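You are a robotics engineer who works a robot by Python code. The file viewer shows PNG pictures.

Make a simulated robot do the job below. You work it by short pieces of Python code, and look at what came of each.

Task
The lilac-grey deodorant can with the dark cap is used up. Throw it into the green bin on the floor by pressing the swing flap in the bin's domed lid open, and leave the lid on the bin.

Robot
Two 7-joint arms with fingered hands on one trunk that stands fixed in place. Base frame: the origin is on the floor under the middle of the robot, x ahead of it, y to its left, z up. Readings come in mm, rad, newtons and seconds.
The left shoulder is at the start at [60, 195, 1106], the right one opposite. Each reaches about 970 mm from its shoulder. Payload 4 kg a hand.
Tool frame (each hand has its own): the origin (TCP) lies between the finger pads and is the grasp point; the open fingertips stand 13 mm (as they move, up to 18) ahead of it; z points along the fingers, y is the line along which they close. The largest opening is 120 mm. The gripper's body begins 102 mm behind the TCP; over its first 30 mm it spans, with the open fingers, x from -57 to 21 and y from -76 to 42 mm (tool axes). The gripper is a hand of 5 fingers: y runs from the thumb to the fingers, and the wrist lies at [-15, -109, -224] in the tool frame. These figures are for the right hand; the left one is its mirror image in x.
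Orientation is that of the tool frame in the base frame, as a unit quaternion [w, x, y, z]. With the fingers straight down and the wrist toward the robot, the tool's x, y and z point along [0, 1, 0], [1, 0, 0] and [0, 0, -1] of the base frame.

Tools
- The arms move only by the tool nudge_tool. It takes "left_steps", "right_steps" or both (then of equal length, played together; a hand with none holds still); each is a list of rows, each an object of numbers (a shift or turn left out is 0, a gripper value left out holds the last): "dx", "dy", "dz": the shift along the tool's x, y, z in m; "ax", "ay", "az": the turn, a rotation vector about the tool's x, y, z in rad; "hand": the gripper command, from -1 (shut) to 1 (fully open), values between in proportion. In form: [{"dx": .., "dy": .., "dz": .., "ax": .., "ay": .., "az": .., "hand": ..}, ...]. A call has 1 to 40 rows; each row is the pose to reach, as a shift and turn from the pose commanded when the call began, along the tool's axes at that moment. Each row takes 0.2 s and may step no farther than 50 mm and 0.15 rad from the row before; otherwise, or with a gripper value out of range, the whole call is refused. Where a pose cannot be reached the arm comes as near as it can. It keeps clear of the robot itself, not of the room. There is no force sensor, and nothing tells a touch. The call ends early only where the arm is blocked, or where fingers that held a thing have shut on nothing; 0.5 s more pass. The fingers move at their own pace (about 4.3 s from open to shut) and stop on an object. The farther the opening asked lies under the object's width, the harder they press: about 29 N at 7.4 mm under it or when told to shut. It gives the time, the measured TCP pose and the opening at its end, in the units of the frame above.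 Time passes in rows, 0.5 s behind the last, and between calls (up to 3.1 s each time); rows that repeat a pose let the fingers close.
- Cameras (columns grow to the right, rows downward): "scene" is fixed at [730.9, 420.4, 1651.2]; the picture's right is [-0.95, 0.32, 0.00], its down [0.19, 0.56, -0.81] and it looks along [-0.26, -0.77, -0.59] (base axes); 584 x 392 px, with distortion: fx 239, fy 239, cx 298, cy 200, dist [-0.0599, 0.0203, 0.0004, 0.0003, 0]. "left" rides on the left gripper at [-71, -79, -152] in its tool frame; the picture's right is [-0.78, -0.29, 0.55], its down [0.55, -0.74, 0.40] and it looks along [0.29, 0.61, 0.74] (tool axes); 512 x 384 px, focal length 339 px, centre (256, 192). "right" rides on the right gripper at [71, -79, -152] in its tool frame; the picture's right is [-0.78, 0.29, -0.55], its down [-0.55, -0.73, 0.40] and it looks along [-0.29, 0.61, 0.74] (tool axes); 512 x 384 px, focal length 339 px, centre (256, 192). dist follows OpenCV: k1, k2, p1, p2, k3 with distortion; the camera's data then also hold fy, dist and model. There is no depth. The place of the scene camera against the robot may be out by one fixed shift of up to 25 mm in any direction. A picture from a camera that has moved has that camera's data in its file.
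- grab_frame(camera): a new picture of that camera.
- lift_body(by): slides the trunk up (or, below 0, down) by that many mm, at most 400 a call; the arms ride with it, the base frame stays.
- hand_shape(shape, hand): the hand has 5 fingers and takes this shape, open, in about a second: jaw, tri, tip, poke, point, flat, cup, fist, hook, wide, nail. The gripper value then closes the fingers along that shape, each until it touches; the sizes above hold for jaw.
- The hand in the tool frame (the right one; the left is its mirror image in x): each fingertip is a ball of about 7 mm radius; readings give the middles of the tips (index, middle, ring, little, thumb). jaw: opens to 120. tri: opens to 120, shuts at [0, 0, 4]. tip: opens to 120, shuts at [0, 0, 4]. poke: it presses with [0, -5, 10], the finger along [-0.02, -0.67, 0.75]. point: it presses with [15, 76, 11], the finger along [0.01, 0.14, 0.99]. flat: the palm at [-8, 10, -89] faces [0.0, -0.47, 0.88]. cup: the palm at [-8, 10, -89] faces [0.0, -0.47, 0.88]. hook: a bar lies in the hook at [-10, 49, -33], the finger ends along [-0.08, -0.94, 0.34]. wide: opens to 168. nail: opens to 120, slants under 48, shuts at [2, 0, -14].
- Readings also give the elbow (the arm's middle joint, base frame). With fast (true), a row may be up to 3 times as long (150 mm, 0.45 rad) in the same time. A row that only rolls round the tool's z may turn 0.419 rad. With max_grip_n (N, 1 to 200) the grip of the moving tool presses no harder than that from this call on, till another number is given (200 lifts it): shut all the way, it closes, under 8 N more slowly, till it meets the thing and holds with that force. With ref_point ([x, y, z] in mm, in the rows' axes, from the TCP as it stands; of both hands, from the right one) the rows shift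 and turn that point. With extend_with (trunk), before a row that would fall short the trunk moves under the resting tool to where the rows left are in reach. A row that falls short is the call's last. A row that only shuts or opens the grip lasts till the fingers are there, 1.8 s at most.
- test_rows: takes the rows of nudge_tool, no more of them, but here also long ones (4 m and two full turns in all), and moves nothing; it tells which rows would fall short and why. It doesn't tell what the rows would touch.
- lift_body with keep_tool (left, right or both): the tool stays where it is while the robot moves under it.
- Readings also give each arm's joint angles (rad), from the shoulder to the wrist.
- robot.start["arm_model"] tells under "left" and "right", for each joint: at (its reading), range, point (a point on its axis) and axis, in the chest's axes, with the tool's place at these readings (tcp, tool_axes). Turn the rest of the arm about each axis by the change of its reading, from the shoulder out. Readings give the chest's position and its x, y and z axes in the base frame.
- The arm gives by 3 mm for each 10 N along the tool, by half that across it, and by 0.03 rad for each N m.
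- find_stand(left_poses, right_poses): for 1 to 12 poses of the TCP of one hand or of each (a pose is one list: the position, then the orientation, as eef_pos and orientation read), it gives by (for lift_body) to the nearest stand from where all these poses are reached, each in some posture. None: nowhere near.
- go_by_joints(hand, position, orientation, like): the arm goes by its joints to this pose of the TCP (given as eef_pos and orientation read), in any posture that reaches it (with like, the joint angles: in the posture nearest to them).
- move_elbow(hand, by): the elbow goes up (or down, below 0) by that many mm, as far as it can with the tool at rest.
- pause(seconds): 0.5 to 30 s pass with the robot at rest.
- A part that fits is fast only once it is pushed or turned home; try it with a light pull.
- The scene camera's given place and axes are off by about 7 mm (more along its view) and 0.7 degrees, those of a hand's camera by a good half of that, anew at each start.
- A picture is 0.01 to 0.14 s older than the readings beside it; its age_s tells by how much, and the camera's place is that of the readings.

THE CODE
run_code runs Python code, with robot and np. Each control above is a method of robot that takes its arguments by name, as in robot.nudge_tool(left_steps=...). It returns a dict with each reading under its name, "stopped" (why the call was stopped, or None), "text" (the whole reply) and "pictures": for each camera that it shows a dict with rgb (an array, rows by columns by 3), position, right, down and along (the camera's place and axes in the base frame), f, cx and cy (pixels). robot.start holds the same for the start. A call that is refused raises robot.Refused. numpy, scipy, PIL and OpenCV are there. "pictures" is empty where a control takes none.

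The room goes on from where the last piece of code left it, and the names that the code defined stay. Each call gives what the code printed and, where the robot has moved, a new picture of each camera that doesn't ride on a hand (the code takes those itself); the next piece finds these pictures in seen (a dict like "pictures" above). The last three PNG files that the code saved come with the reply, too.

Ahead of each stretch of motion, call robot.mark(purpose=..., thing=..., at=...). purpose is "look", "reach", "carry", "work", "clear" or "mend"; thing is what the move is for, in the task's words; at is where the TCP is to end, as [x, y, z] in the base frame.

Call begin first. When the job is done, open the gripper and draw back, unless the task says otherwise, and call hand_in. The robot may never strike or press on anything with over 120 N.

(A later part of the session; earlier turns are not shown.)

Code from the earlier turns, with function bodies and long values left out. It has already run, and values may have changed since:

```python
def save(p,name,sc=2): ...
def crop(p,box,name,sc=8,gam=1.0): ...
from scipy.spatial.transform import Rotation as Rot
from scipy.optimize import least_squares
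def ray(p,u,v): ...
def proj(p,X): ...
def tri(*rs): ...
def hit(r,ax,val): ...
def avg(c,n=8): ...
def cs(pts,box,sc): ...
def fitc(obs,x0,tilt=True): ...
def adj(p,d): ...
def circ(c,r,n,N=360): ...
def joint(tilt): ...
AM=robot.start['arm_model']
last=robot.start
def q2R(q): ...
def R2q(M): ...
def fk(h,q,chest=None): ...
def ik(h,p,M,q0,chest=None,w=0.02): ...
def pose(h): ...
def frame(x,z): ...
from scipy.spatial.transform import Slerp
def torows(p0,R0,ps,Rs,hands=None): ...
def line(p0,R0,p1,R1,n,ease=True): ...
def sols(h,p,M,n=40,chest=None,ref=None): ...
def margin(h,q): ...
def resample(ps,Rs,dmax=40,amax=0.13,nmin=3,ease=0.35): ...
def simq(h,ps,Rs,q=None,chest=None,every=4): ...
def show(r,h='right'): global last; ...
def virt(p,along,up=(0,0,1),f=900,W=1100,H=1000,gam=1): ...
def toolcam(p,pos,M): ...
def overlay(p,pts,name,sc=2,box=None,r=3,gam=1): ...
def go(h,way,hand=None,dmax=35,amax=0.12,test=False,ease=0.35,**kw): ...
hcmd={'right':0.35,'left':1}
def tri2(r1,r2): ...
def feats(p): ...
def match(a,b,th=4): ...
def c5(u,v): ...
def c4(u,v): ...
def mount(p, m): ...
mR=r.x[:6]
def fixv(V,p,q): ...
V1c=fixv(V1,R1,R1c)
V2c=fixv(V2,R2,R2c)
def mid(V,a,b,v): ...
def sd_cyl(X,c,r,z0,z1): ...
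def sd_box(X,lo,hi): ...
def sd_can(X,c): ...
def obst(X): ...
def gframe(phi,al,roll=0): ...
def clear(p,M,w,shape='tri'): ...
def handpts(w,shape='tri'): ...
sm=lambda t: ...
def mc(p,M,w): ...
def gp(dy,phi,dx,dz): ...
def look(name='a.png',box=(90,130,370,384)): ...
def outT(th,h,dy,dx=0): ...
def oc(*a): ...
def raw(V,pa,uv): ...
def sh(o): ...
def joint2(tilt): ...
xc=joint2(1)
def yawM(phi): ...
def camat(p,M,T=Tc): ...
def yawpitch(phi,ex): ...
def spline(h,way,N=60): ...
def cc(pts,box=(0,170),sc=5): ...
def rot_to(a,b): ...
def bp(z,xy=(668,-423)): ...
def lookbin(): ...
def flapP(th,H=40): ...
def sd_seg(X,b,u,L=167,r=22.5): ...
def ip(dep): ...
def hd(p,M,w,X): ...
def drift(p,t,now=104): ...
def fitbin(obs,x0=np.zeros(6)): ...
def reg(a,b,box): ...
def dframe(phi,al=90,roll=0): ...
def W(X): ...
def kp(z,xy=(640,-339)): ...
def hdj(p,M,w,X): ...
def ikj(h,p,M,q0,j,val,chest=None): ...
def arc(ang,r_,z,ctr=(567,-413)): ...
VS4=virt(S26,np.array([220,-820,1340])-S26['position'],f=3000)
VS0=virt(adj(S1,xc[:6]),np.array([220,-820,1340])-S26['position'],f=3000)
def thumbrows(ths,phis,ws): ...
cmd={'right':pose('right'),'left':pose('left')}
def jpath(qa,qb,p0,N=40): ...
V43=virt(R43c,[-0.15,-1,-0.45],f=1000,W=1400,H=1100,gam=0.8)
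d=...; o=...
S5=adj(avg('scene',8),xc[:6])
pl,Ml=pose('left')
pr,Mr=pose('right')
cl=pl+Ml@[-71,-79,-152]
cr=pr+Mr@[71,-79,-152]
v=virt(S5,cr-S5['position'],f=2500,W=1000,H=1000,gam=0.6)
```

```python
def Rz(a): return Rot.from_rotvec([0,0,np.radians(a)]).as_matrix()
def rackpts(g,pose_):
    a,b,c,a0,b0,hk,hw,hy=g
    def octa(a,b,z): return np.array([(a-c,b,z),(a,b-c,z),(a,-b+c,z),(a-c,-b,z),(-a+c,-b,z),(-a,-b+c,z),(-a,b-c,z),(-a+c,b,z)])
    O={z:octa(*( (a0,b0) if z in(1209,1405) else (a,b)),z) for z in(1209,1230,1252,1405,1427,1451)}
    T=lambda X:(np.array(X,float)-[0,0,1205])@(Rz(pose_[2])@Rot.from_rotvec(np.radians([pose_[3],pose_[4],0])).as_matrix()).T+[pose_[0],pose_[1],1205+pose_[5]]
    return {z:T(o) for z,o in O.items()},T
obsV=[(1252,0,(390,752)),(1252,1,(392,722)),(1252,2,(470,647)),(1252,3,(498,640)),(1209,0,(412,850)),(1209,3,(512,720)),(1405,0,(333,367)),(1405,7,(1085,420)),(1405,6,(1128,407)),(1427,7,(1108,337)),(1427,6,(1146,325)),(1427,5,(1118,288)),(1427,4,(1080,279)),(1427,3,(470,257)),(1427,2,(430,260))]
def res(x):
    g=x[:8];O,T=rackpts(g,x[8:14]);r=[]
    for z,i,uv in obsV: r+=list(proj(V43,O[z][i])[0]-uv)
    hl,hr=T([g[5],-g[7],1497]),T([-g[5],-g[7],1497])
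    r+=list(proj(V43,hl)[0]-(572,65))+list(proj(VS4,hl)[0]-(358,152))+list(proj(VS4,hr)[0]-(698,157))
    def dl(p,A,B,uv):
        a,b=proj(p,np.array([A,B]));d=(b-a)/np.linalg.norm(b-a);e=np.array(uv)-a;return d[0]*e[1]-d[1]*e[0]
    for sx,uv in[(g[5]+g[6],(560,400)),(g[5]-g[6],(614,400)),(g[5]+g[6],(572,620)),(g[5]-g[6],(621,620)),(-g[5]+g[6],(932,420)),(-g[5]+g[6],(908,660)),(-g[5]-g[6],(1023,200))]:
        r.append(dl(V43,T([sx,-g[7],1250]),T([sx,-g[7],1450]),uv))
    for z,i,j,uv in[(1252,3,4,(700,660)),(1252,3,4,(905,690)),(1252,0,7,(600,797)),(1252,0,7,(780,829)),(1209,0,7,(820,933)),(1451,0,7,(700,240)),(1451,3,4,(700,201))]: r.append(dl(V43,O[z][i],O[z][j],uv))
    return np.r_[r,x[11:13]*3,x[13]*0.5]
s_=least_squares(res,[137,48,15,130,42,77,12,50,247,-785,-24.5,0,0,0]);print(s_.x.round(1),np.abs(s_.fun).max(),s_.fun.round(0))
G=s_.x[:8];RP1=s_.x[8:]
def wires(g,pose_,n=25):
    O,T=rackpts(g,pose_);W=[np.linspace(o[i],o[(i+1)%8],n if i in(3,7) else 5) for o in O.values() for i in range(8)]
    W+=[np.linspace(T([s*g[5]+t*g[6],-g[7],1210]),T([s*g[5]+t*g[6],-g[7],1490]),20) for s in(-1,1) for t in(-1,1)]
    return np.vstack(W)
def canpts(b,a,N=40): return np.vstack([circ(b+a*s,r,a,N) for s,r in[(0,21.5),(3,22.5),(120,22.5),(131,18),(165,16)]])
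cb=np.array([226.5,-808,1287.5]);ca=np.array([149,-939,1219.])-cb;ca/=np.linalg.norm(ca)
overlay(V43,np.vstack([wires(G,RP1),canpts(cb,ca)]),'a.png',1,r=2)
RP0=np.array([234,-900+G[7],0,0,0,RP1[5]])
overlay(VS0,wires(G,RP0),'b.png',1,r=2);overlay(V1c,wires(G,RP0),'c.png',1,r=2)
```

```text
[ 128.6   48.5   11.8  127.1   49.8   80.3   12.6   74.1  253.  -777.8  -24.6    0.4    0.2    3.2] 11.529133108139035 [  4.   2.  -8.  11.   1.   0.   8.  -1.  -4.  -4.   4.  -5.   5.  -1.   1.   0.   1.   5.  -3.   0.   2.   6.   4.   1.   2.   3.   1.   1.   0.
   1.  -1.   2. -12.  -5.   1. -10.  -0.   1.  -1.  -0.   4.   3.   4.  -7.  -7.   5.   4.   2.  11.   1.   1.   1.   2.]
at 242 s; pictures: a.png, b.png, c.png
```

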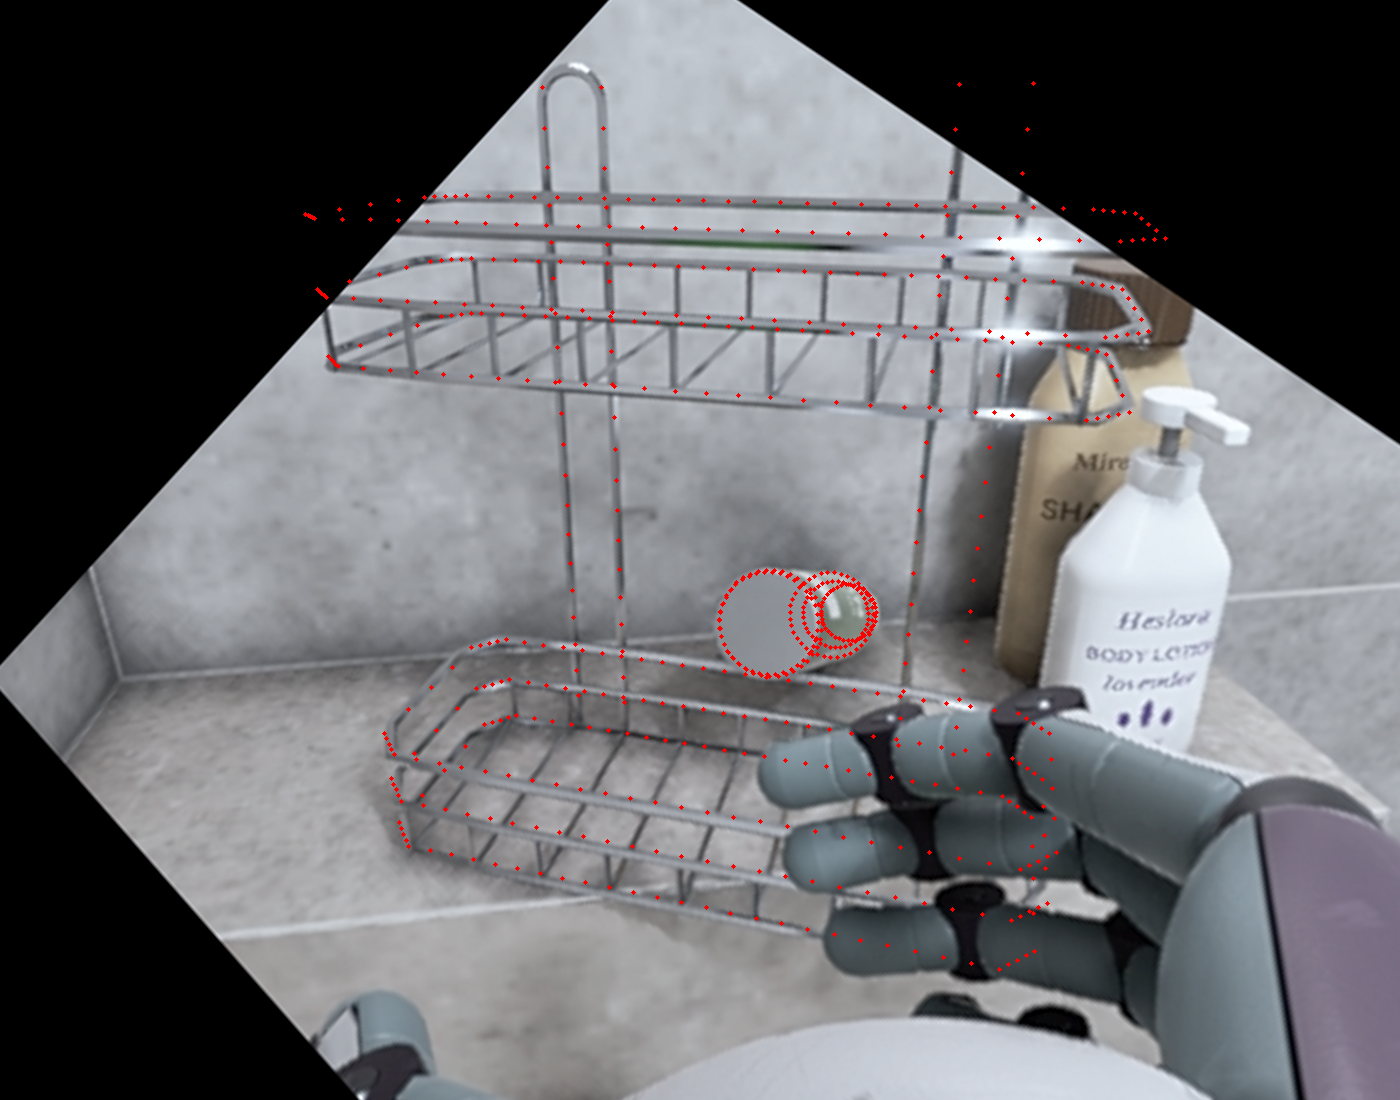

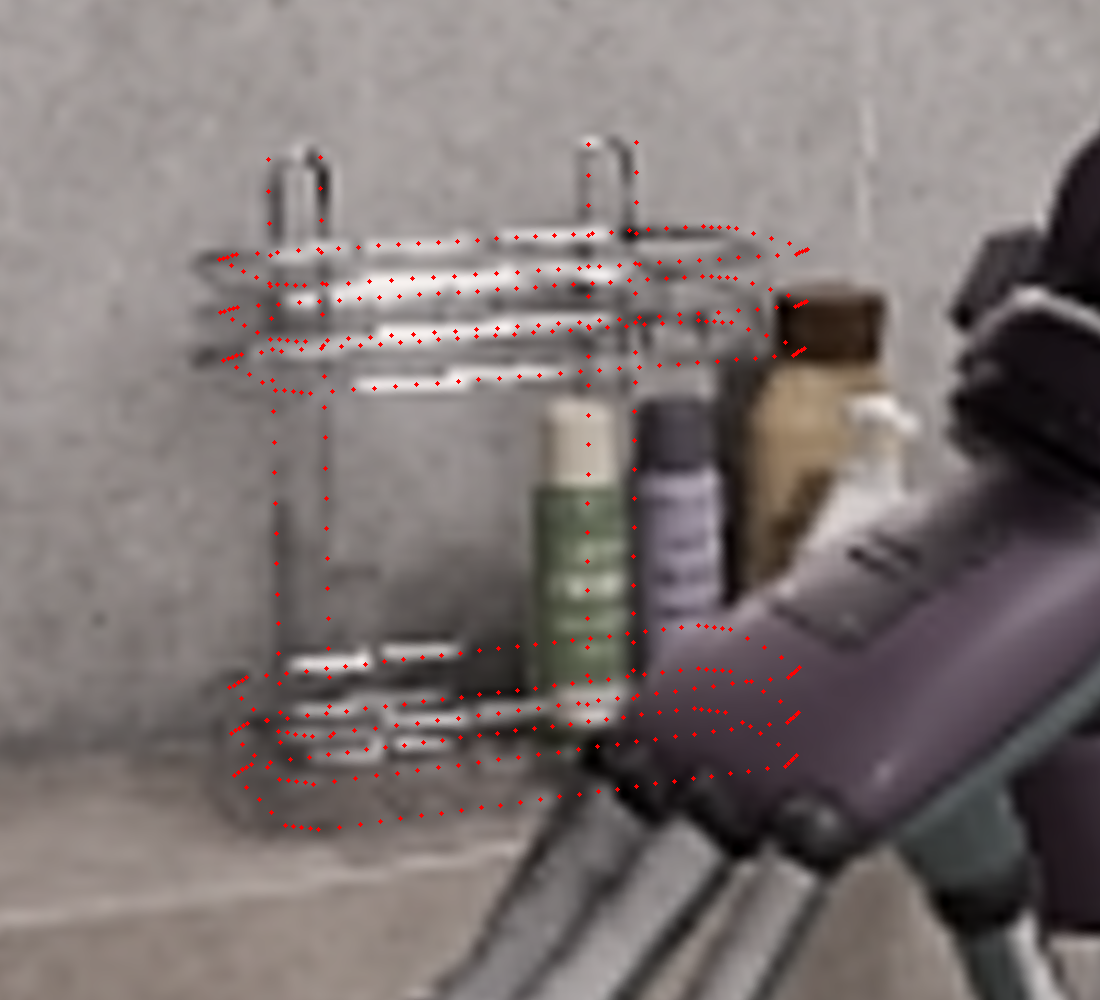

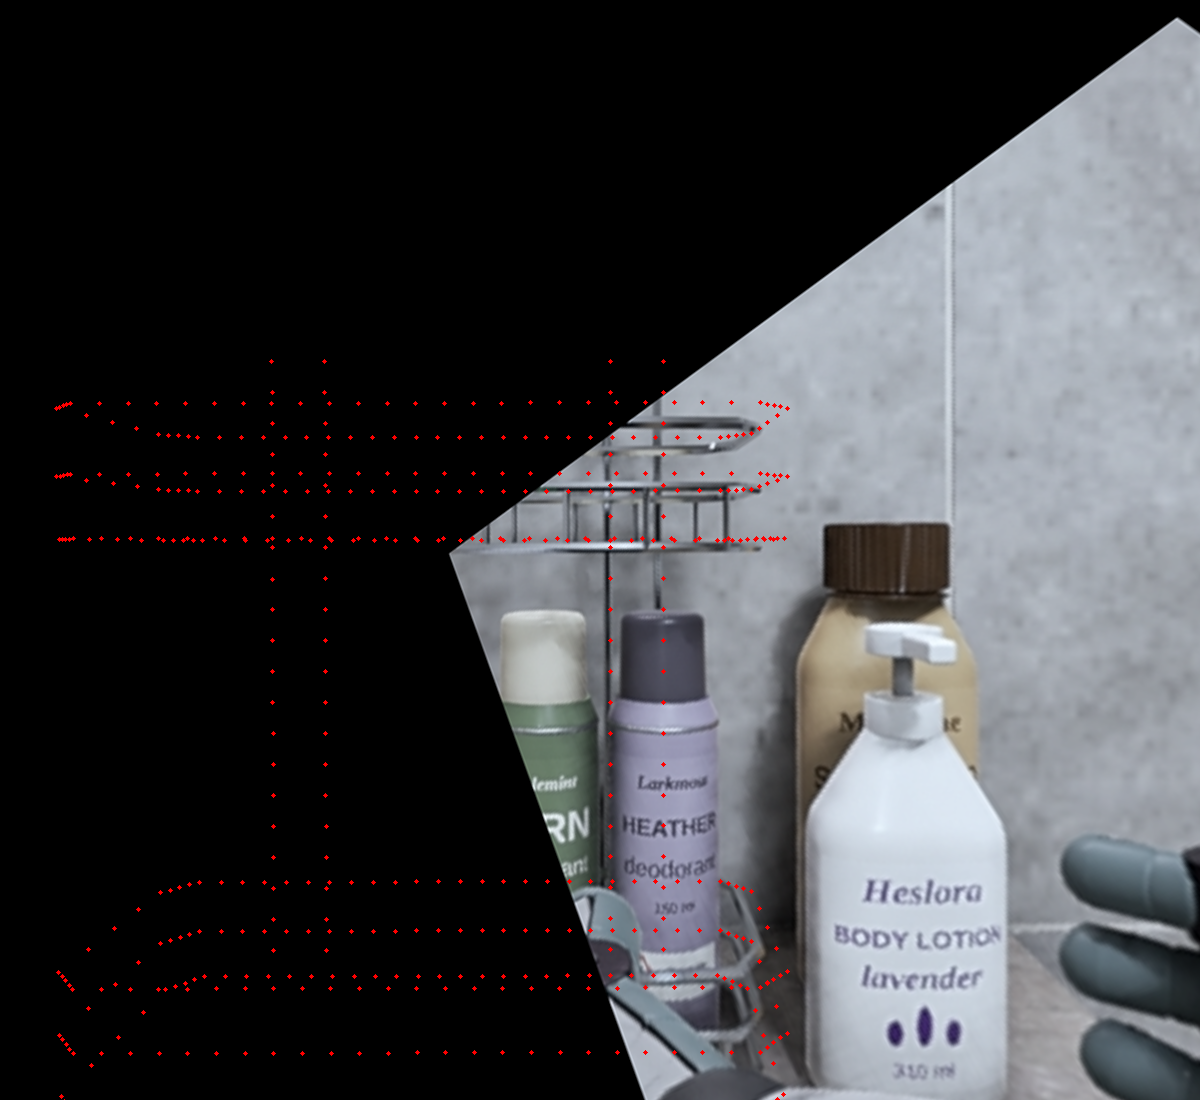

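```python
def rackpts(g,ps):
    a,b,c,hk,hw,hx=g[:6];zs=g[6:12]
    oc=lambda z:np.array([(a-c,b,z),(a,b-c,z),(a,-b+c,z),(a-c,-b,z),(-a+c,-b,z),(-a,-b+c,z),(-a,b-c,z),(-a+c,b,z)])
    Q=Rz(ps[2])@Rot.from_rotvec(np.radians([ps[3],ps[4],0])).as_matrix()
    T=lambda X:(np.array(X,float)-[0,0,1205])@Q.T+[ps[0],ps[1],1205+ps[5]]
    return [T(oc(z)) for z in zs],T
def dl(p,A,B,uv):
    a,b=proj(p,np.array([A,B]));d=(b-a)/np.linalg.norm(b-a);e=np.array(uv)-a;return d[0]*e[1]-d[1]*e[0]
zi={1209:0,1230:1,1252:2,1405:3,1427:4,1451:5}
def res(x):
    g=x[:13];O,T=rackpts(g,x[13:19]);O0,T0=rackpts(g,np.r_[x[19:22],0,0,0]);r=[];hy=g[1]+3;hk,hw,hx=g[3:6]
    for z,i,uv in obsV: r+=list((proj(V43,O[zi[z]][i])[0]-uv)*0.4)
    hl,hr=[hx+hk,-hy,g[12]],[hx-hk,-hy,g[12]]
    r+=list(proj(V43,T(hl))[0]-(572,65))
    for V,TT,h_,uv in[(VS4,T,hl,(358,152)),(VS4,T,hr,(698,157)),(VS0,T0,hl,(301,147)),(VS0,T0,hr,(606,138))]: r+=list((proj(V,TT(h_))[0]-uv)*0.5)
    for V,TT,sx,uv in[(V43,T,hk+hw,(560,400)),(V43,T,hk-hw,(614,400)),(V43,T,hk+hw,(572,620)),(V43,T,hk-hw,(621,620)),(V43,T,-hk+hw,(932,420)),(V43,T,-hk+hw,(908,660)),(V43,T,-hk-hw,(1023,200)),
                      (V1c,T0,-hk+hw,(607,580)),(V1c,T0,-hk-hw,(658,580)),(V2c,T0,-hk+hw,(830,705)),(V2c,T0,-hk-hw,(881,705))]:
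        r.append(dl(V,TT([hx+sx,-hy,1250]),TT([hx+sx,-hy,1450]),uv))
    for V,OO,z,i,j,uv,w in[(V43,O,2,3,4,(700,660),1),(V43,O,2,3,4,(905,690),1),(V43,O,2,0,7,(600,797),1),(V43,O,2,0,7,(780,829),1),(V43,O,0,0,7,(820,933),1),(V43,O,5,0,7,(700,240),1),(V43,O,5,3,4,(700,201),1),(V43,O,1,3,4,(700,706),1),(V43,O,1,0,7,(600,852),1),(V43,O,0,3,4,(700,742),1),(V43,O,3,0,7,(700,391),1),(V43,O,4,0,7,(700,321),1),(V43,O,4,3,4,(700,265),1),
        (V1c,O0,5,0,7,(640,422),1),(V1c,O0,5,3,4,(640,451),1),(V1c,O0,4,0,7,(600,485),1),(V1c,O0,3,0,7,(600,548),1),(V2c,O0,3,0,7,(800,680),1),(V2c,O0,3,3,4,(800,653),1),(V1c,O0,2,0,7,(690,978),1),(V1c,O0,1,0,7,(700,1036),1),
        (VS4,O,5,0,7,(520,303),.4),(VS4,O,5,3,4,(520,260),.4),(VS4,O,3,0,7,(520,403),.4),(VS0,O0,3,0,7,(460,380),.4),(VS0,O0,5,3,4,(450,240),.4),(VS0,O0,2,3,4,(380,657),.4)]:
        r.append(w*dl(V,OO[z][i],OO[z][j],uv))
    for V,OO,z,i,uv,w in[(V1c,O0,5,6,(759,429),.6),(V1c,O0,3,6,(759,548),.6),(V2c,O0,5,6,(1032,543),.6),(V1c,O0,2,6,(762,955),.5),(VS0,O0,5,2,(197,265),.3),(VS0,O0,5,6,(768,255),.3),(VS4,O,5,1,(207,290),.3),(VS4,O,5,6,(805,285),.3)]:
        r+=list(w*(proj(V,OO[z][i])[0]-uv))
    return np.r_[r,x[16:18]*2,x[18]*1.5,hx*0.5]
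s_=least_squares(res,[130,48,14,77,12,0,1209,1230,1252,1405,1427,1451,1497,247,-785,-24.5,0,0,0,234,-848,0],loss='soft_l1',f_scale=2);print(s_.x.round(1),np.abs(s_.fun).max(),s_.fun.round(0))
G=s_.x[:13];RP1=s_.x[13:19];RP0=np.r_[s_.x[19:22],0,0,0]
def wires(g,ps,n=25):
    O,T=rackpts(g,ps);W=[np.linspace(o[i],o[(i+1)%8],n if i in(3,7) else 5) for o in O for i in range(8)]
    W+=[np.linspace(T([g[5]+s*g[3]+t*g[4],-g[1]-3,1210]),T([g[5]+s*g[3]+t*g[4],-g[1]-3,1490]),20) for s in(-1,1) for t in(-1,1)]
    return np.vstack(W)
overlay(V43,np.vstack([wires(G,RP1),canpts(cb,ca)]),'a.png',1,r=2)
overlay(VS0,wires(G,RP0),'b.png',1,r=2);overlay(V1c,wires(G,RP0),'c.png',1,r=2)
```

```text
[ 128.6   51.5   12.8   77.3   12.1   -6.8 1206.6 1227.6 1250.9 1405.4 1427.3 1449.9 1496.7  252.9 -781.9  -23.5   -0.1    0.     2.6  239.9 -848.8
   -0.7] 6.329127537148725 [ 1.  4. -4.  6.  0. -1.  4. -1. -2.  0.  1. -2.  0.  1.  1.  1.  1.  2. -3.  1. -0.  3. -1. -1. -3.  0.  1. -0. -1. -0. -2.  1.  1.  0.  3. -2. -0.
  1.  1. -1. -0.  1. -1. -1.  1.  0. -0. -1. -0.  1.  1. -3. -1.  0.  1.  1.  2. -2.  0.  5. -1. -3.  1.  0. -1. -1. -0.  2.  1. -1.  4. -2.  4.  1.
  2.  1. -1.  1.  0. -1.  0. -1.  6.  1. -2.  1. -2. -1.  2. -1.  1. -1.  3.  1. -0.  0.  4. -3.]
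at 242 s; pictures: a.png, b.png, c.png
```

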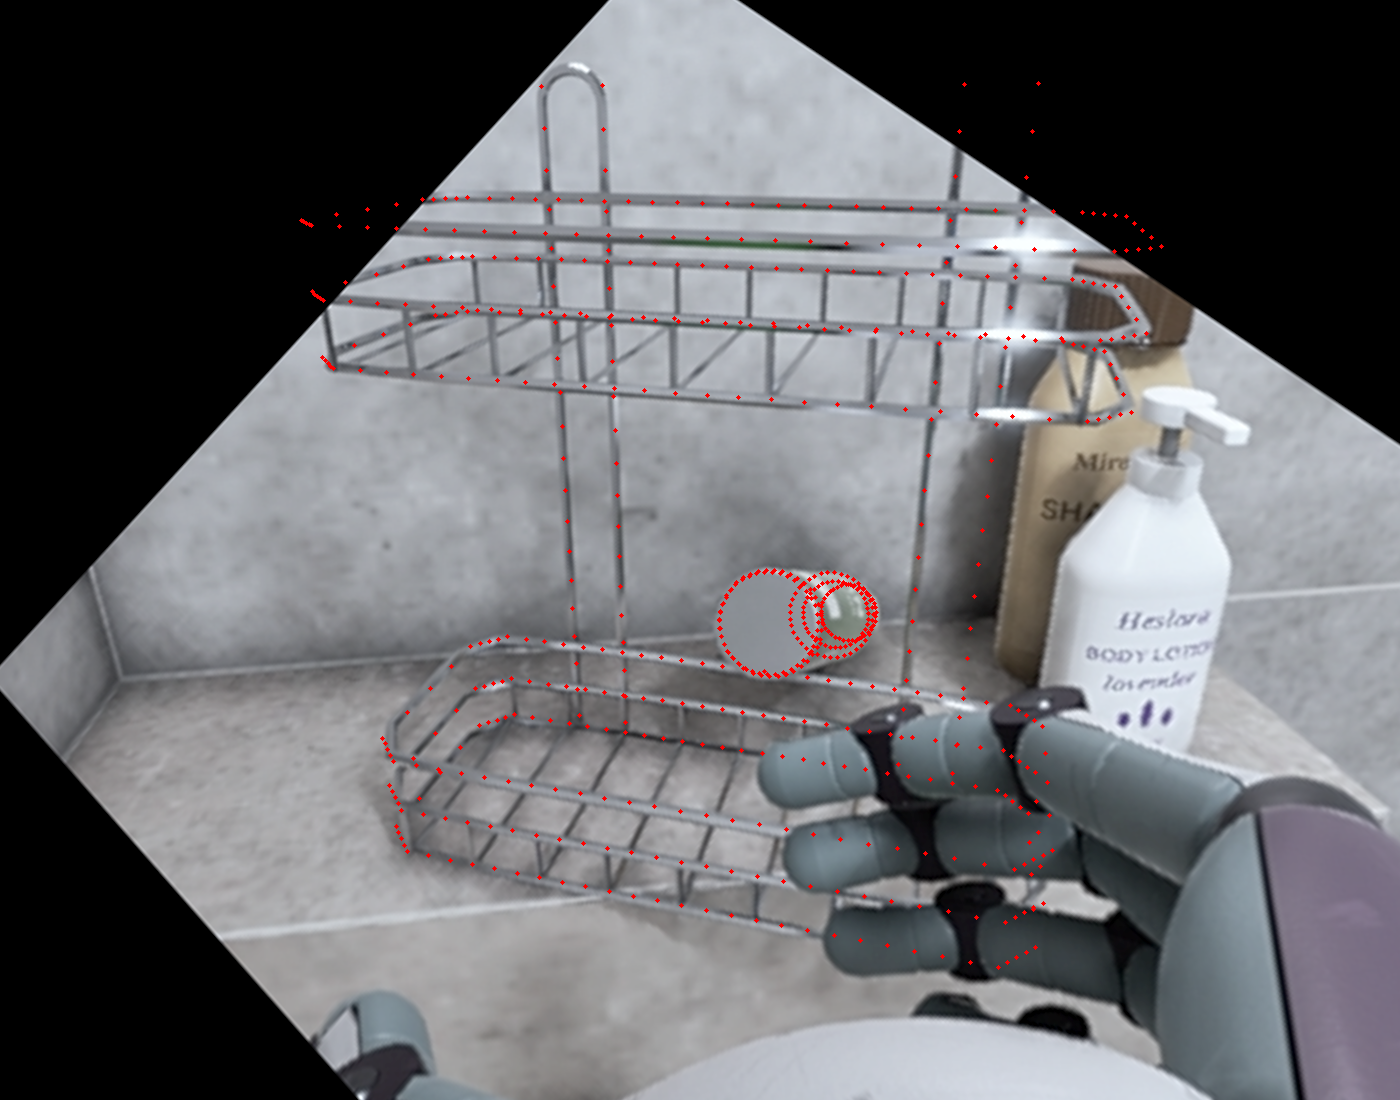

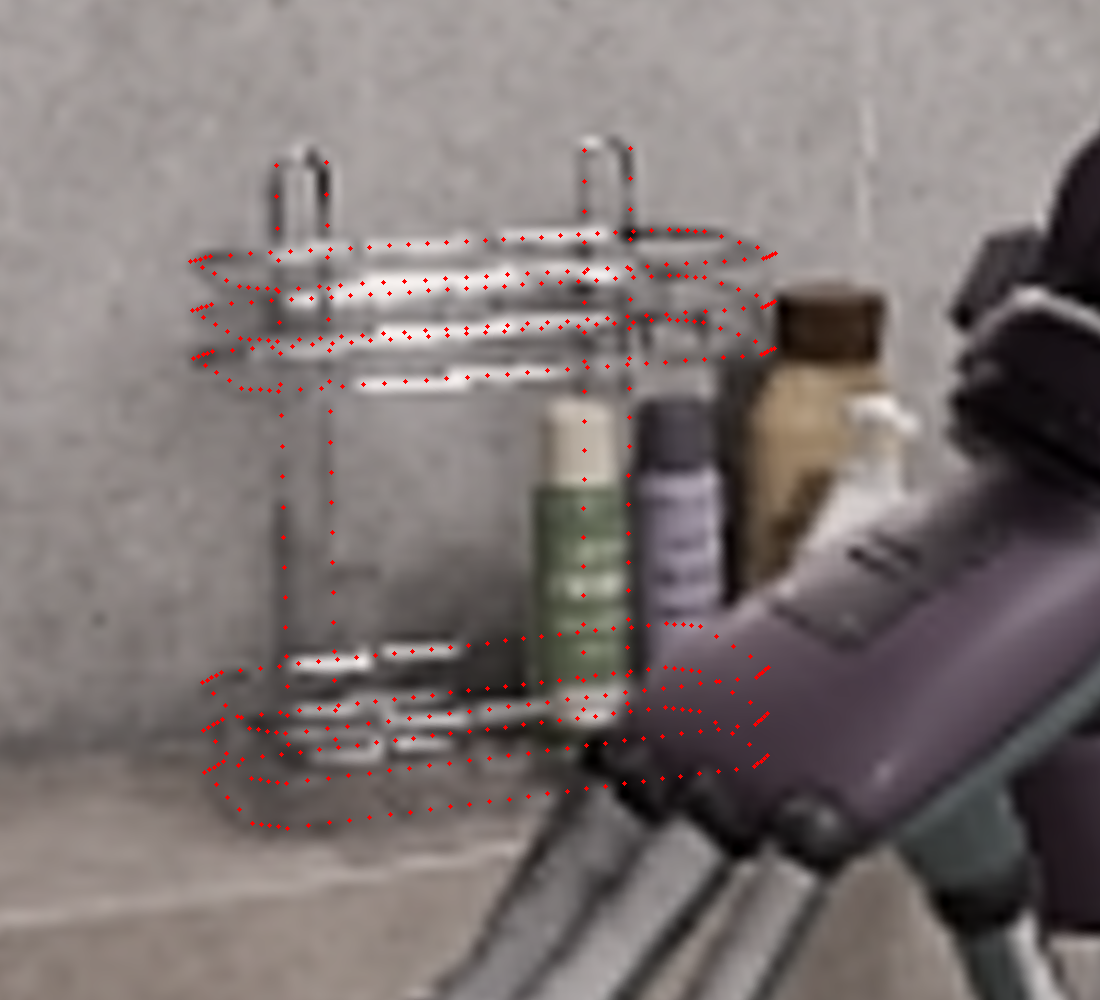

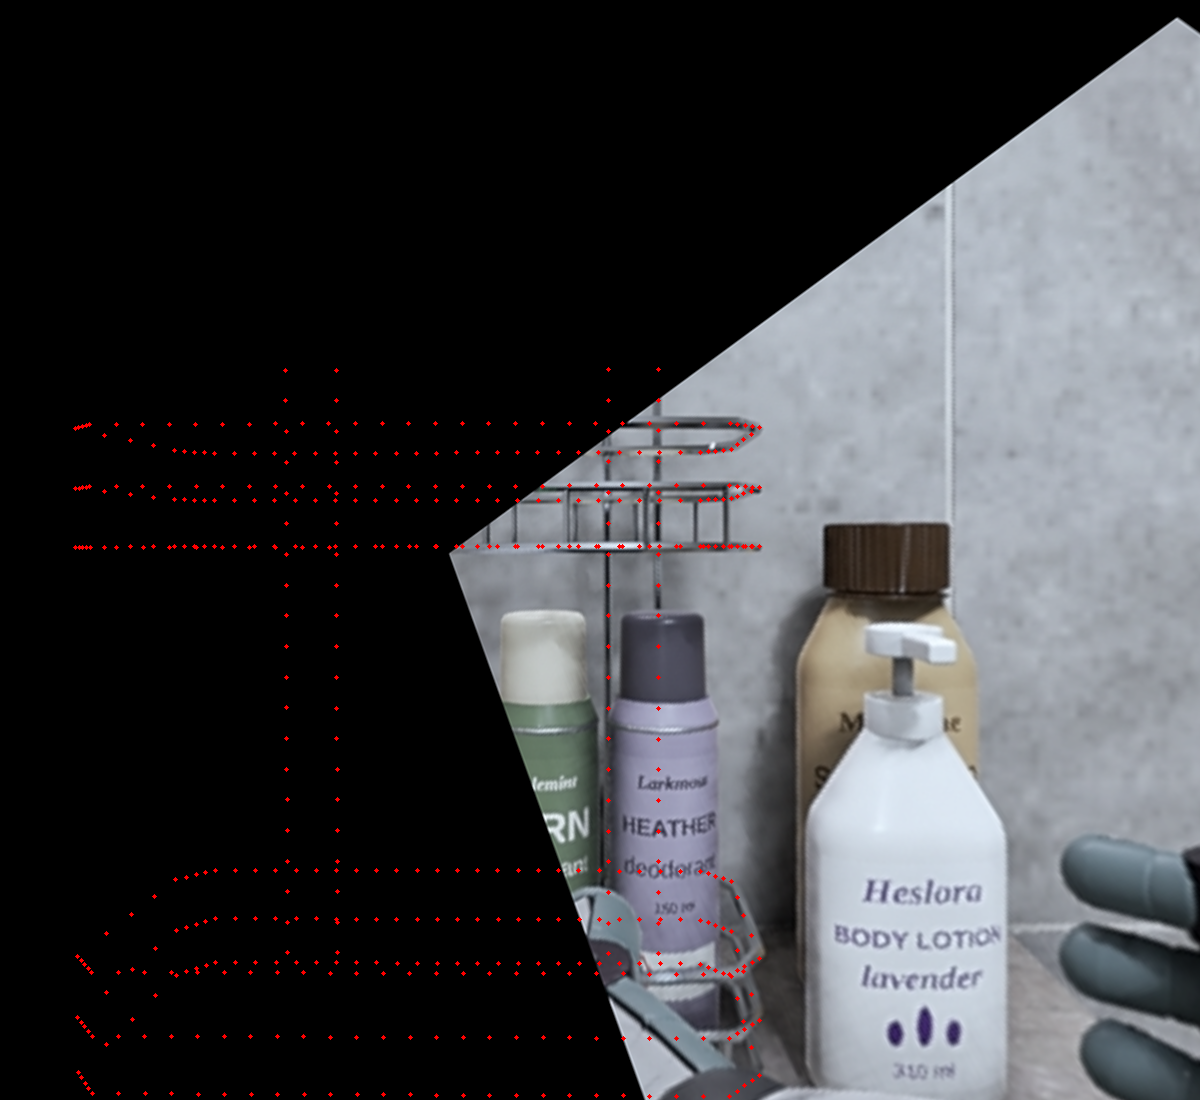

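```python
from scipy.spatial import cKDTree
def cloud(ps,g=None):
    g=G if g is None else g
    O,T=rackpts(g,ps);W=[]
    for lo,hi in[(0,2),(3,5)]:
        for f in np.linspace(0,1,12):
            o=O[lo]*(1-f)+O[hi]*f
            W+=[np.linspace(o[i],o[(i+1)%8],int(np.linalg.norm(o[i]-o[(i+1)%8])/3)+2) for i in range(8)]
    xx,yy=np.meshgrid(np.arange(-122,123,4),np.arange(-48,49,4))
    W+=[T(np.c_[xx.ravel(),yy.ravel(),np.full(xx.size,g[9])])]
    W+=[np.linspace(T([g[5]+s*g[3]+t*g[4],-g[1]-3,1210]),T([g[5]+s*g[3]+t*g[4],-g[1]-3,1495]),90) for s in(-1,1) for t in(-1,-.5,0,.5,1)]
    return np.vstack(W)
def others():
    W=[];t=np.linspace(0,2*np.pi,50)
    for z in np.arange(1205,1378,4):
        a,b=(34,24) if z<1320 else (16,16) if z<1365 else (30,35)
        W.append(np.c_[58+a*np.cos(t),-808+b*np.sin(t),np.full(50,z)])
    for z in np.arange(1205,1416,4): W.append(np.c_[40+42*np.cos(t),-884+28*np.sin(t),np.full(50,z)])
    return np.vstack(W)
def hp(w):
    H=handpts(w).copy();m=(H[:,0]>39)&(H[:,3]==25);H[m,3]=19
    return np.vstack([H,np.linspace((71,-79,-152,8),(15,-50,-140,8),6)])
def sdf(X,tree):
    d=tree.query(X)[0]-2.5
    e=np.stack([X[:,1]+745,X[:,2]-1203],1);dl_=np.linalg.norm(np.maximum(e,0),axis=1)+np.minimum(e.max(1),0)
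    return np.minimum(np.minimum(d,dl_),X[:,1]+948)
def clr(p,M,H,tree,arg=False):
    d=sdf(H[:,:3]@M.T+p,tree)-H[:,3];i=d.argmin()
    return (round(d[i],1),H[i].round()) if arg else d[i]
tr1=cKDTree(np.vstack([cloud(RP1),others()]))
def gpose(s,psi,be,ga):
    M=frame([0,0,1],ca)@Rot.from_euler('ZYX',[psi,be,ga],degrees=True).as_matrix()
    return cb+ca*s-M[:,2]*4,M
H60=hp(60);out=[]
for s in(15,20):
  for psi in range(-100,21,10):
    for be in range(-40,41,10):
      for ga in(-10,-5,0,5,10):
        p,M=gpose(s,psi,be,ga);c=clr(p,M,H60,tr1)
        if c>3: out.append((c,s,psi,be,ga))
out.sort(reverse=True);q0=np.array(last['right_joint angles'])
for o in out[:14]+[o for o in out if o[1]==20][:14]+[o for o in out if o[2]<=-60][:8]:
    p,M=gpose(*o[1:]);q,e=ik('right',p,M,q0,w=0.005)
    print(o[1:],clr(p,M,H60,tr1,True),'phi %.0f pitch %.0f'%(np.degrees(np.arctan2(M[0,2],-M[1,2])),-np.degrees(np.arcsin(M[2,2]))),q.round(2),round(e,3))
```

```text
(15, -100, 20, 10) (np.float64(14.0), array([  0., -36.,   4.,   8.])) phi -9 pitch 36 [ 1.28 -0.17  0.32  1.73  1.13 -0.82 -1.18] 0.0
(15, -100, 10, 10) (np.float64(13.9), array([ -0., -51., -62.,  14.])) phi -21 pitch 36 [ 1.24 -0.09  0.36  1.63  1.2  -1.05 -1.35] 0.0
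(15, -90, -10, 10) (np.float64(13.5), array([ -1., -50., -71.,  15.])) phi -42 pitch 34 [ 1.    0.17  0.27  1.33  1.21 -1.55 -1.49] 0.0
(15, -90, -20, 10) (np.float64(13.1), array([  0., -36.,   4.,   8.])) phi -54 pitch 33 [ 0.89  0.29  0.17  1.14  1.2  -1.69 -1.62] 0.0
(15, -80, 0, 10) (np.float64(12.7), array([  0., -36.,   4.,   8.])) phi -29 pitch 34 [ 1.09  0.09  0.33  1.45  1.22 -1.46 -1.21] 0.0
(15, -90, -30, 10) (np.float64(12.5), array([  0., -36.,   4.,   8.])) phi -65 pitch 31 [ 0.8   0.44  0.06  0.92  1.2  -1.79 -1.77] 0.0
(15, -80, -10, 10) (np.float64(12.4), array([  0., -36.,   4.,   8.])) phi -40 pitch 36 [ 0.98  0.2   0.26  1.27  1.24 -1.61 -1.36] 0.0
(15, -100, 0, 10) (np.float64(12.4), array([ -0., -51., -62.,  14.])) phi -33 pitch 34 [ 1.15  0.02  0.35  1.52  1.2  -1.28 -1.49] 0.0
(15, -90, 0, 10) (np.float64(12.2), array([ -0., -51., -62.,  14.])) phi -31 pitch 34 [ 1.12  0.05  0.34  1.49  1.21 -1.37 -1.35] 0.0
(15, -80, -20, 10) (np.float64(11.9), array([  0., -36.,   4.,   8.])) phi -53 pitch 36 [ 0.88  0.33  0.16  1.05  1.25 -1.74 -1.52] 0.0
(15, -90, 10, 10) (np.float64(11.5), array([ -0., -51., -62.,  14.])) phi -19 pitch 34 [ 1.21 -0.05  0.36  1.63  1.18 -1.17 -1.19] 0.0
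(15, -100, -10, 10) (np.float64(11.3), array([ -1., -50., -71.,  15.])) phi -44 pitch 32 [ 1.03  0.14  0.29  1.39  1.18 -1.47 -1.61] 0.0
(15, -90, 20, 10) (np.float64(11.3), array([ -1., -50., -71.,  15.])) phi -7 pitch 33 [ 1.27 -0.14  0.34  1.74  1.08 -0.97 -0.99] 0.0
(15, -70, 0, 10) (np.float64(11.3), array([  0., -36.,   4.,   8.])) phi -27 pitch 34 [ 1.06  0.12  0.31  1.4   1.25 -1.53 -1.07] 0.0
(20, -100, 0, 10) (np.float64(9.7), array([  0., -36.,   4.,   8.])) phi -33 pitch 34 [ 1.15  0.02  0.35  1.52  1.2  -1.27 -1.49] 0.0
(20, -100, 10, 10) (np.float64(9.6), array([  0., -36.,   4.,   8.])) phi -21 pitch 36 [ 1.24 -0.08  0.35  1.63  1.19 -1.04 -1.35] 0.0
(20, -100, -10, 10) (np.float64(9.5), array([  0., -36.,   4.,   8.])) phi -44 pitch 32 [ 1.03  0.14  0.29  1.38  1.18 -1.46 -1.61] 0.0
(20, -100, 20, 10) (np.float64(9.5), array([  0., -36.,   4.,   8.])) phi -9 pitch 36 [ 1.29 -0.17  0.31  1.72  1.12 -0.81 -1.17] 0.0
(20, -100, -20, 10) (np.float64(9.2), array([  0., -36.,   4.,   8.])) phi -55 pitch 29 [ 0.91  0.26  0.19  1.22  1.16 -1.62 -1.72] 0.0
(20, -90, 10, 10) (np.float64(9.2), array([  0., -36.,   4.,   8.])) phi -19 pitch 34 [ 1.21 -0.05  0.36  1.62  1.17 -1.16 -1.18] 0.0
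(20, -90, 0, 10) (np.float64(9.2), array([  0., -36.,   4.,   8.])) phi -31 pitch 34 [ 1.12  0.06  0.33  1.49  1.2  -1.36 -1.34] 0.0
(20, -90, 20, 10) (np.float64(9.1), array([  0., -36.,   4.,   8.])) phi -7 pitch 33 [ 1.27 -0.13  0.33  1.74  1.07 -0.96 -0.98] 0.0
(20, -90, -10, 10) (np.float64(8.9), array([  0., -36.,   4.,   8.])) phi -42 pitch 34 [ 1.    0.17  0.27  1.32  1.21 -1.54 -1.48] 0.0
(20, -90, -20, 10) (np.float64(8.5), array([  0., -36.,   4.,   8.])) phi -54 pitch 33 [ 0.9   0.3   0.17  1.14  1.2  -1.68 -1.62] 0.0
(20, -80, 10, 10) (np.float64(8.3), array([  0., -36.,   4.,   8.])) phi -17 pitch 32 [ 1.18 -0.01  0.35  1.6   1.17 -1.27 -1.03] 0.0
(20, -80, 0, 10) (np.float64(8.2), array([  0., -36.,   4.,   8.])) phi -29 pitch 34 [ 1.09  0.09  0.32  1.44  1.22 -1.45 -1.2 ] 0.0
(20, -90, -30, 10) (np.float64(7.9), array([  0., -36.,   4.,   8.])) phi -65 pitch 31 [ 0.81  0.44  0.06  0.91  1.2  -1.78 -1.77] 0.0
(20, -80, -10, 10) (np.float64(7.8), array([  0., -36.,   4.,   8.])) phi -40 pitch 36 [ 0.98  0.2   0.25  1.26  1.24 -1.6  -1.36] 0.0
(15, -100, 20, 10) (np.float64(14.0), array([  0., -36.,   4.,   8.])) phi -9 pitch 36 [ 1.28 -0.17  0.32  1.73  1.13 -0.82 -1.18] 0.0
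(15, -100, 10, 10) (np.float64(13.9), array([ -0., -51., -62.,  14.])) phi -21 pitch 36 [ 1.24 -0.09  0.36  1.63  1.2  -1.05 -1.35] 0.0
(15, -90, -10, 10) (np.float64(13.5), array([ -1., -50., -71.,  15.])) phi -42 pitch 34 [ 1.    0.17  0.27  1.33  1.21 -1.55 -1.49] 0.0
(15, -90, -20, 10) (np.float64(13.1), array([  0., -36.,   4.,   8.])) phi -54 pitch 33 [ 0.89  0.29  0.17  1.14  1.2  -1.69 -1.62] 0.0
(15, -80, 0, 10) (np.float64(12.7), array([  0., -36.,   4.,   8.])) phi -29 pitch 34 [ 1.09  0.09  0.33  1.45  1.22 -1.46 -1.21] 0.0
(15, -90, -30, 10) (np.float64(12.5), array([  0., -36.,   4.,   8.])) phi -65 pitch 31 [ 0.8   0.44  0.06  0.92  1.2  -1.79 -1.77] 0.0
(15, -80, -10, 10) (np.float64(12.4), array([  0., -36.,   4.,   8.])) phi -40 pitch 36 [ 0.98  0.2   0.26  1.27  1.24 -1.61 -1.36] 0.0
(15, -100, 0, 10) (np.float64(12.4), array([ -0., -51., -62.,  14.])) phi -33 pitch 34 [ 1.15  0.02  0.35  1.52  1.2  -1.28 -1.49] 0.0
at 242 s; pictures: none, as the robot has not moved
```

```python
def cansph(b,a):
    P_=[np.r_[b+a*s,r] for s,r in[(22,22.5),(38,22.5),(54,22.5),(70,22.5),(86,22.5),(102,22.5),(116,22.5),(135,18),(150,17)]]
    P_+=[np.r_[x,2] for x in circ(b+a*2,20.5,a,13)[:-1]]+[np.r_[x,3] for x in circ(b+a*164,13.5,a,11)[:-1]]
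    return np.array(P_)
def totool(Sp,p,M): return np.c_[(Sp[:,:3]-p)@M,Sp[:,3]]
def optpath(way,H,tree,N=16,marg=20,ws=0.6,wr=120,it=40):
    P_=np.array([w[0] for w in way],float);s=np.r_[0,np.cumsum(np.linalg.norm(np.diff(P_,axis=0),axis=1))];t=np.linspace(0,s[-1],N)
    P0=np.stack([np.interp(t,s,P_[:,i]) for i in range(3)],1);R0=Slerp(s,Rot.from_matrix([w[1] for w in way]))(np.clip(t,0,s[-1]))
    def un(x):
        x=np.vstack([np.zeros(6),x.reshape(-1,6),np.zeros(6)]);return P0+x[:,:3],Rot.from_rotvec(x[:,3:]/100)*R0
    def f(x):
        P,Rr=un(x);X=np.einsum('nij,kj->nki',Rr.as_matrix(),H[:,:3])+P[:,None]
        d=sdf(X.reshape(-1,3),tree).reshape(N,-1)-H[:,3];c=(np.maximum(marg-d,0)**6).sum(1)**(1/6)
        w=(Rr[1:]*Rr[:-1].inv()).as_rotvec()*wr
        return np.r_[c**2/8,ws*np.diff(P,2,axis=0).ravel(),ws*np.diff(w,axis=0).ravel(),0.15*w.ravel()]
    r=least_squares(f,np.zeros(6*(N-2)),max_nfev=it,diff_step=None,x_scale=10);P,Rr=un(r.x);return list(zip(P,Rr.as_matrix()))
def ang(M): 
    ph=np.degrees(np.arctan2(M[0,2],-M[1,2]));al=-np.degrees(np.arcsin(M[2,2]));B=gframe(ph,al).T@M;return np.round([ph,al,np.degrees(np.arctan2(B[1,0],B[0,0]))])
def rep(path,H,tree):
    for p,M in path: print(p.round(),ang(M),*clr(p,M,H,tree,True))
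print('can-rail',(sdf(np.array([cb+ca*s for s in range(10,70,5)]),tr1)).round(1))
pg,Mg=gpose(20,-95,5,7);print(pg,ang(Mg),clr(pg,Mg,H60,tr1,True))
hd=np.array([Mg[0,2],Mg[1,2],0]);hd/=np.linalg.norm(hd)
ppre=pg-hd*150+[0,0,35]
A1=optpath([(ppre,Mg),(pg,Mg)],hp(62),tr1,N=10,marg=22);rep(A1,hp(62),tr1)
HC=np.vstack([hp(45),totool(cansph(cb,ca),pg,Mg)[:-11],totool(cansph(cb-ca*3,ca),pg,Mg)[-11:]])
Mo=Mg@Rot.from_rotvec([-np.radians(22),0,0]).as_matrix()
E1=optpath([(pg,Mg),(pg-hd*40+[0,0,28],Mg@Rot.from_rotvec([-np.radians(10),0,0]).as_matrix()),(pg-hd*275+[0,0,50],Mo)],HC,tr1,N=16,marg=22);rep(E1,HC,tr1)
simq('right',[w[0] for w in A1+E1],[w[1] for w in A1+E1])
```

```text
can-rail [28.4 25.5 23.3 21.9 21.4 22.  23.6 25.9 28.9 32.3 36.  40. ]
[ 218.682 -820.621 1281.386] [-26.  32. -93.] (np.float64(7.9), array([  0., -36.,   4.,   8.]))
[ 283. -685. 1316.] [-26.  32. -93.] 31.8 [ -9.  64. -24.   9.]
[ 277. -699. 1310.] [-25.  32. -93.] 23.3 [ -9.  68. -33.   9.]
[ 271. -712. 1305.] [-25.  32. -93.] 18.6 [ -9.  68. -33.   9.]
[ 265. -724. 1303.] [-25.  34. -92.] 18.2 [ -9.  68. -33.   9.]
[ 260. -734. 1305.] [-25.  35. -93.] 13.4 [  0. -38.   4.   8.]
[ 249. -755. 1307.] [-25.  35. -93.] 10.3 [  0. -44.  -7.   9.]
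[ 233. -788. 1304.] [-25.  32. -92.] 12.6 [  0. -52. -29.  11.]
[ 227. -802. 1300.] [-25.  33. -92.] 16.8 [  0. -53. -46.  12.]
[ 223. -812. 1295.] [-25.  34. -93.] 17.5 [  0. -53. -52.  12.]
[ 219. -821. 1281.] [-26.  32. -93.] 8.5 [  0. -38.   4.   8.]
[ 219. -821. 1281.] [-26.  32. -93.] 0.1 [-0.  0.  6. 22.]
[ 223. -806. 1303.] [-27.  28. -94.] 14.9 [-3.  4. 38. 22.]
[ 230. -794. 1308.] [-27.  25. -93.] 17.0 [ -9.  63. -33.   9.]
[ 239. -780. 1310.] [-25.  23. -92.] 15.0 [  0. -46. -35.  11.]
[ 248. -761. 1312.] [-25.  21. -92.] 13.1 [  0. -43. -18.  10.]
[ 257. -741. 1312.] [-25.  18. -92.] 14.1 [ -9.  63. -33.   9.]
[ 265. -724. 1314.] [-25.  17. -92.] 19.8 [-8. 12. 99. 22.]
[ 272. -708. 1316.] [-25.  16. -93.] 21.9 [-11.  16. 133.  17.]
[ 280. -692. 1319.] [-25.  16. -93.] 24.5 [-14.   4. 145.   3.]
[ 288. -675. 1321.] [-25.  15. -93.] 32.7 [-6.  8. 69. 22.]
[ 296. -658. 1323.] [-25.  14. -93.] 33.2 [-7. 10. 85. 22.]
[ 305. -641. 1324.] [-25.  13. -93.] 34.6 [-8. 12. 99. 22.]
[ 313. -624. 1326.] [-25.  12. -93.] 40.7 [-8. 12. 99. 22.]
[ 321. -607. 1328.] [-24.  12. -93.] 44.6 [-11.  16. 133.  17.]
[ 329. -590. 1330.] [-24.  11. -93.] 50.0 [-14.   4. 145.   3.]
[ 337. -572. 1331.] [-24.  10. -93.] 60.5 [-14.   4. 145.   3.]
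0 [ 283. -685. 1316.] [ 1.14 -0.14  0.65  1.74  1.24 -1.55 -1.39] 0.0 elb [  74. -290. 1448.] wr [ 371. -454. 1342.]
4 [ 260. -734. 1305.] [ 1.19 -0.12  0.55  1.67  1.28 -1.38 -1.4 ] 0.0 elb [  75. -298. 1446.] wr [ 347. -505. 1347.]
8 [ 223. -812. 1295.] [ 1.27 -0.04  0.46  1.58  1.2  -1.22 -1.35] 0.0 elb [  83. -328. 1434.] wr [ 309. -581. 1329.]
12 [ 230. -794. 1308.] [ 1.24 -0.03  0.5   1.66  1.03 -1.39 -1.27] 0.0 elb [  86. -330. 1433.] wr [ 323. -562. 1304.]
16 [ 265. -724. 1314.] [ 1.16 -0.05  0.59  1.84  0.93 -1.65 -1.2 ] 0.0 elb [  86. -319. 1438.] wr [ 350. -493. 1274.]
20 [ 296. -658. 1323.] [ 1.08 -0.05  0.69  1.91  0.94 -1.83 -1.27] 0.0 elb [  87. -312. 1440.] wr [ 380. -428. 1274.]
24 [ 329. -590. 1330.] [ 1.96 -0.17  1.66  1.94  1.04 -1.93 -1.25] 0.001 elb [ 119. -271. 1448.] wr [ 410. -363. 1265.]
25 [ 337. -572. 1331.] [ 2.   -0.22  1.72  1.93  1.07 -1.94 -1.24] 0.0 elb [ 129. -257. 1449.] wr [ 418. -347. 1262.]
at 242 s; pictures: none, as the robot has not moved
```

```python
ppre=np.array([286,-678,1316.])
way=[(np.array([296,-620,1330.]),Slerp([0,1],Rot.from_matrix([cmd['right'][1],Mg]))(0.75).as_matrix()),(ppre,Mg)]
ps,Rs=resample([cmd['right'][0]]+[w[0] for w in way],[cmd['right'][1]]+[w[1] for w in way],20,0.13)
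ws_=np.linspace(120,60,len(ps));mc=min(clr(p,M,hp(w+10),tr1) for p,M,w in zip(ps,Rs,ws_));print(len(ps),mc);simq('right',ps,Rs)
assert mc>20
robot.mark(purpose='mend',thing='green deodorant can',at=[float(v) for v in pg])
show(robot.hand_shape(shape='tri',hand='right'));hcmd['right']=1
go('right',way,hand=0.0,dmax=20,amax=0.13)
R44c=mount(avg('right',4),mR);V44=virt(R44c,cb+[0,0,20]-R44c['position'],f=800,W=1400,H=1100,gam=0.8)
overlay(V44,np.vstack([wires(G,RP1),canpts(cb,ca)]),'a.png',1,r=2);save(V44,'b.png',1);print(last['right_fingertips'])
```

```text
14 35.77225026025923
0 [ 300. -583. 1358.] [ 1.05 -0.57  0.47  1.86  1.91 -1.18 -0.52] 0.0 elb [  -6. -160. 1454.] wr [ 296. -348. 1440.]
4 [ 298. -598. 1346.] [ 1.14 -0.47  0.6   1.8   1.77 -1.32 -0.79] 0.0 elb [  25. -185. 1460.] wr [ 329. -364. 1425.]
8 [ 296. -617. 1332.] [ 1.25 -0.34  0.76  1.78  1.56 -1.48 -1.1 ] 0.0 elb [  57. -221. 1460.] wr [ 364. -384. 1389.]
12 [ 288. -667. 1319.] [ 1.33 -0.19  0.83  1.75  1.32 -1.53 -1.33] 0.0 elb [  78. -268. 1453.] wr [ 374. -435. 1349.]
13 [ 286. -678. 1316.] [ 1.35 -0.17  0.83  1.75  1.28 -1.53 -1.37] 0.0 elb [  81. -278. 1451.] wr [ 374. -446. 1341.]
stopped None t 243.1
right [302.1, -577.6, 1361.7] [0.27, 0.729, -0.42, 0.469] open 119.7 q [1.037, -0.592, 0.489, 1.874, 1.925, -1.176, -0.454] elb [-10.4, -155.9, 1450.2]
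chest [-2.9, -2.8, 1108.6]
stopped None t 246.7
right [288.2, -674.6, 1318.2] [0.477, 0.855, -0.168, -0.118] open 58.9 q [1.33, -0.157, 0.855, 1.749, 1.265, -1.562, -1.382] elb [78.1, -281.8, 1453.1]
chest [-2.7, -3.1, 1109.1]
[[8.7, 35.7, 4.9], [-9.3, 36.0, 4.9], [-23.7, -10.2, -65.6], [-37.4, -11.5, -73.2], [0.6, -36.3, 3.4]]
at 247 s; pictures: scene, a.png, b.png
```

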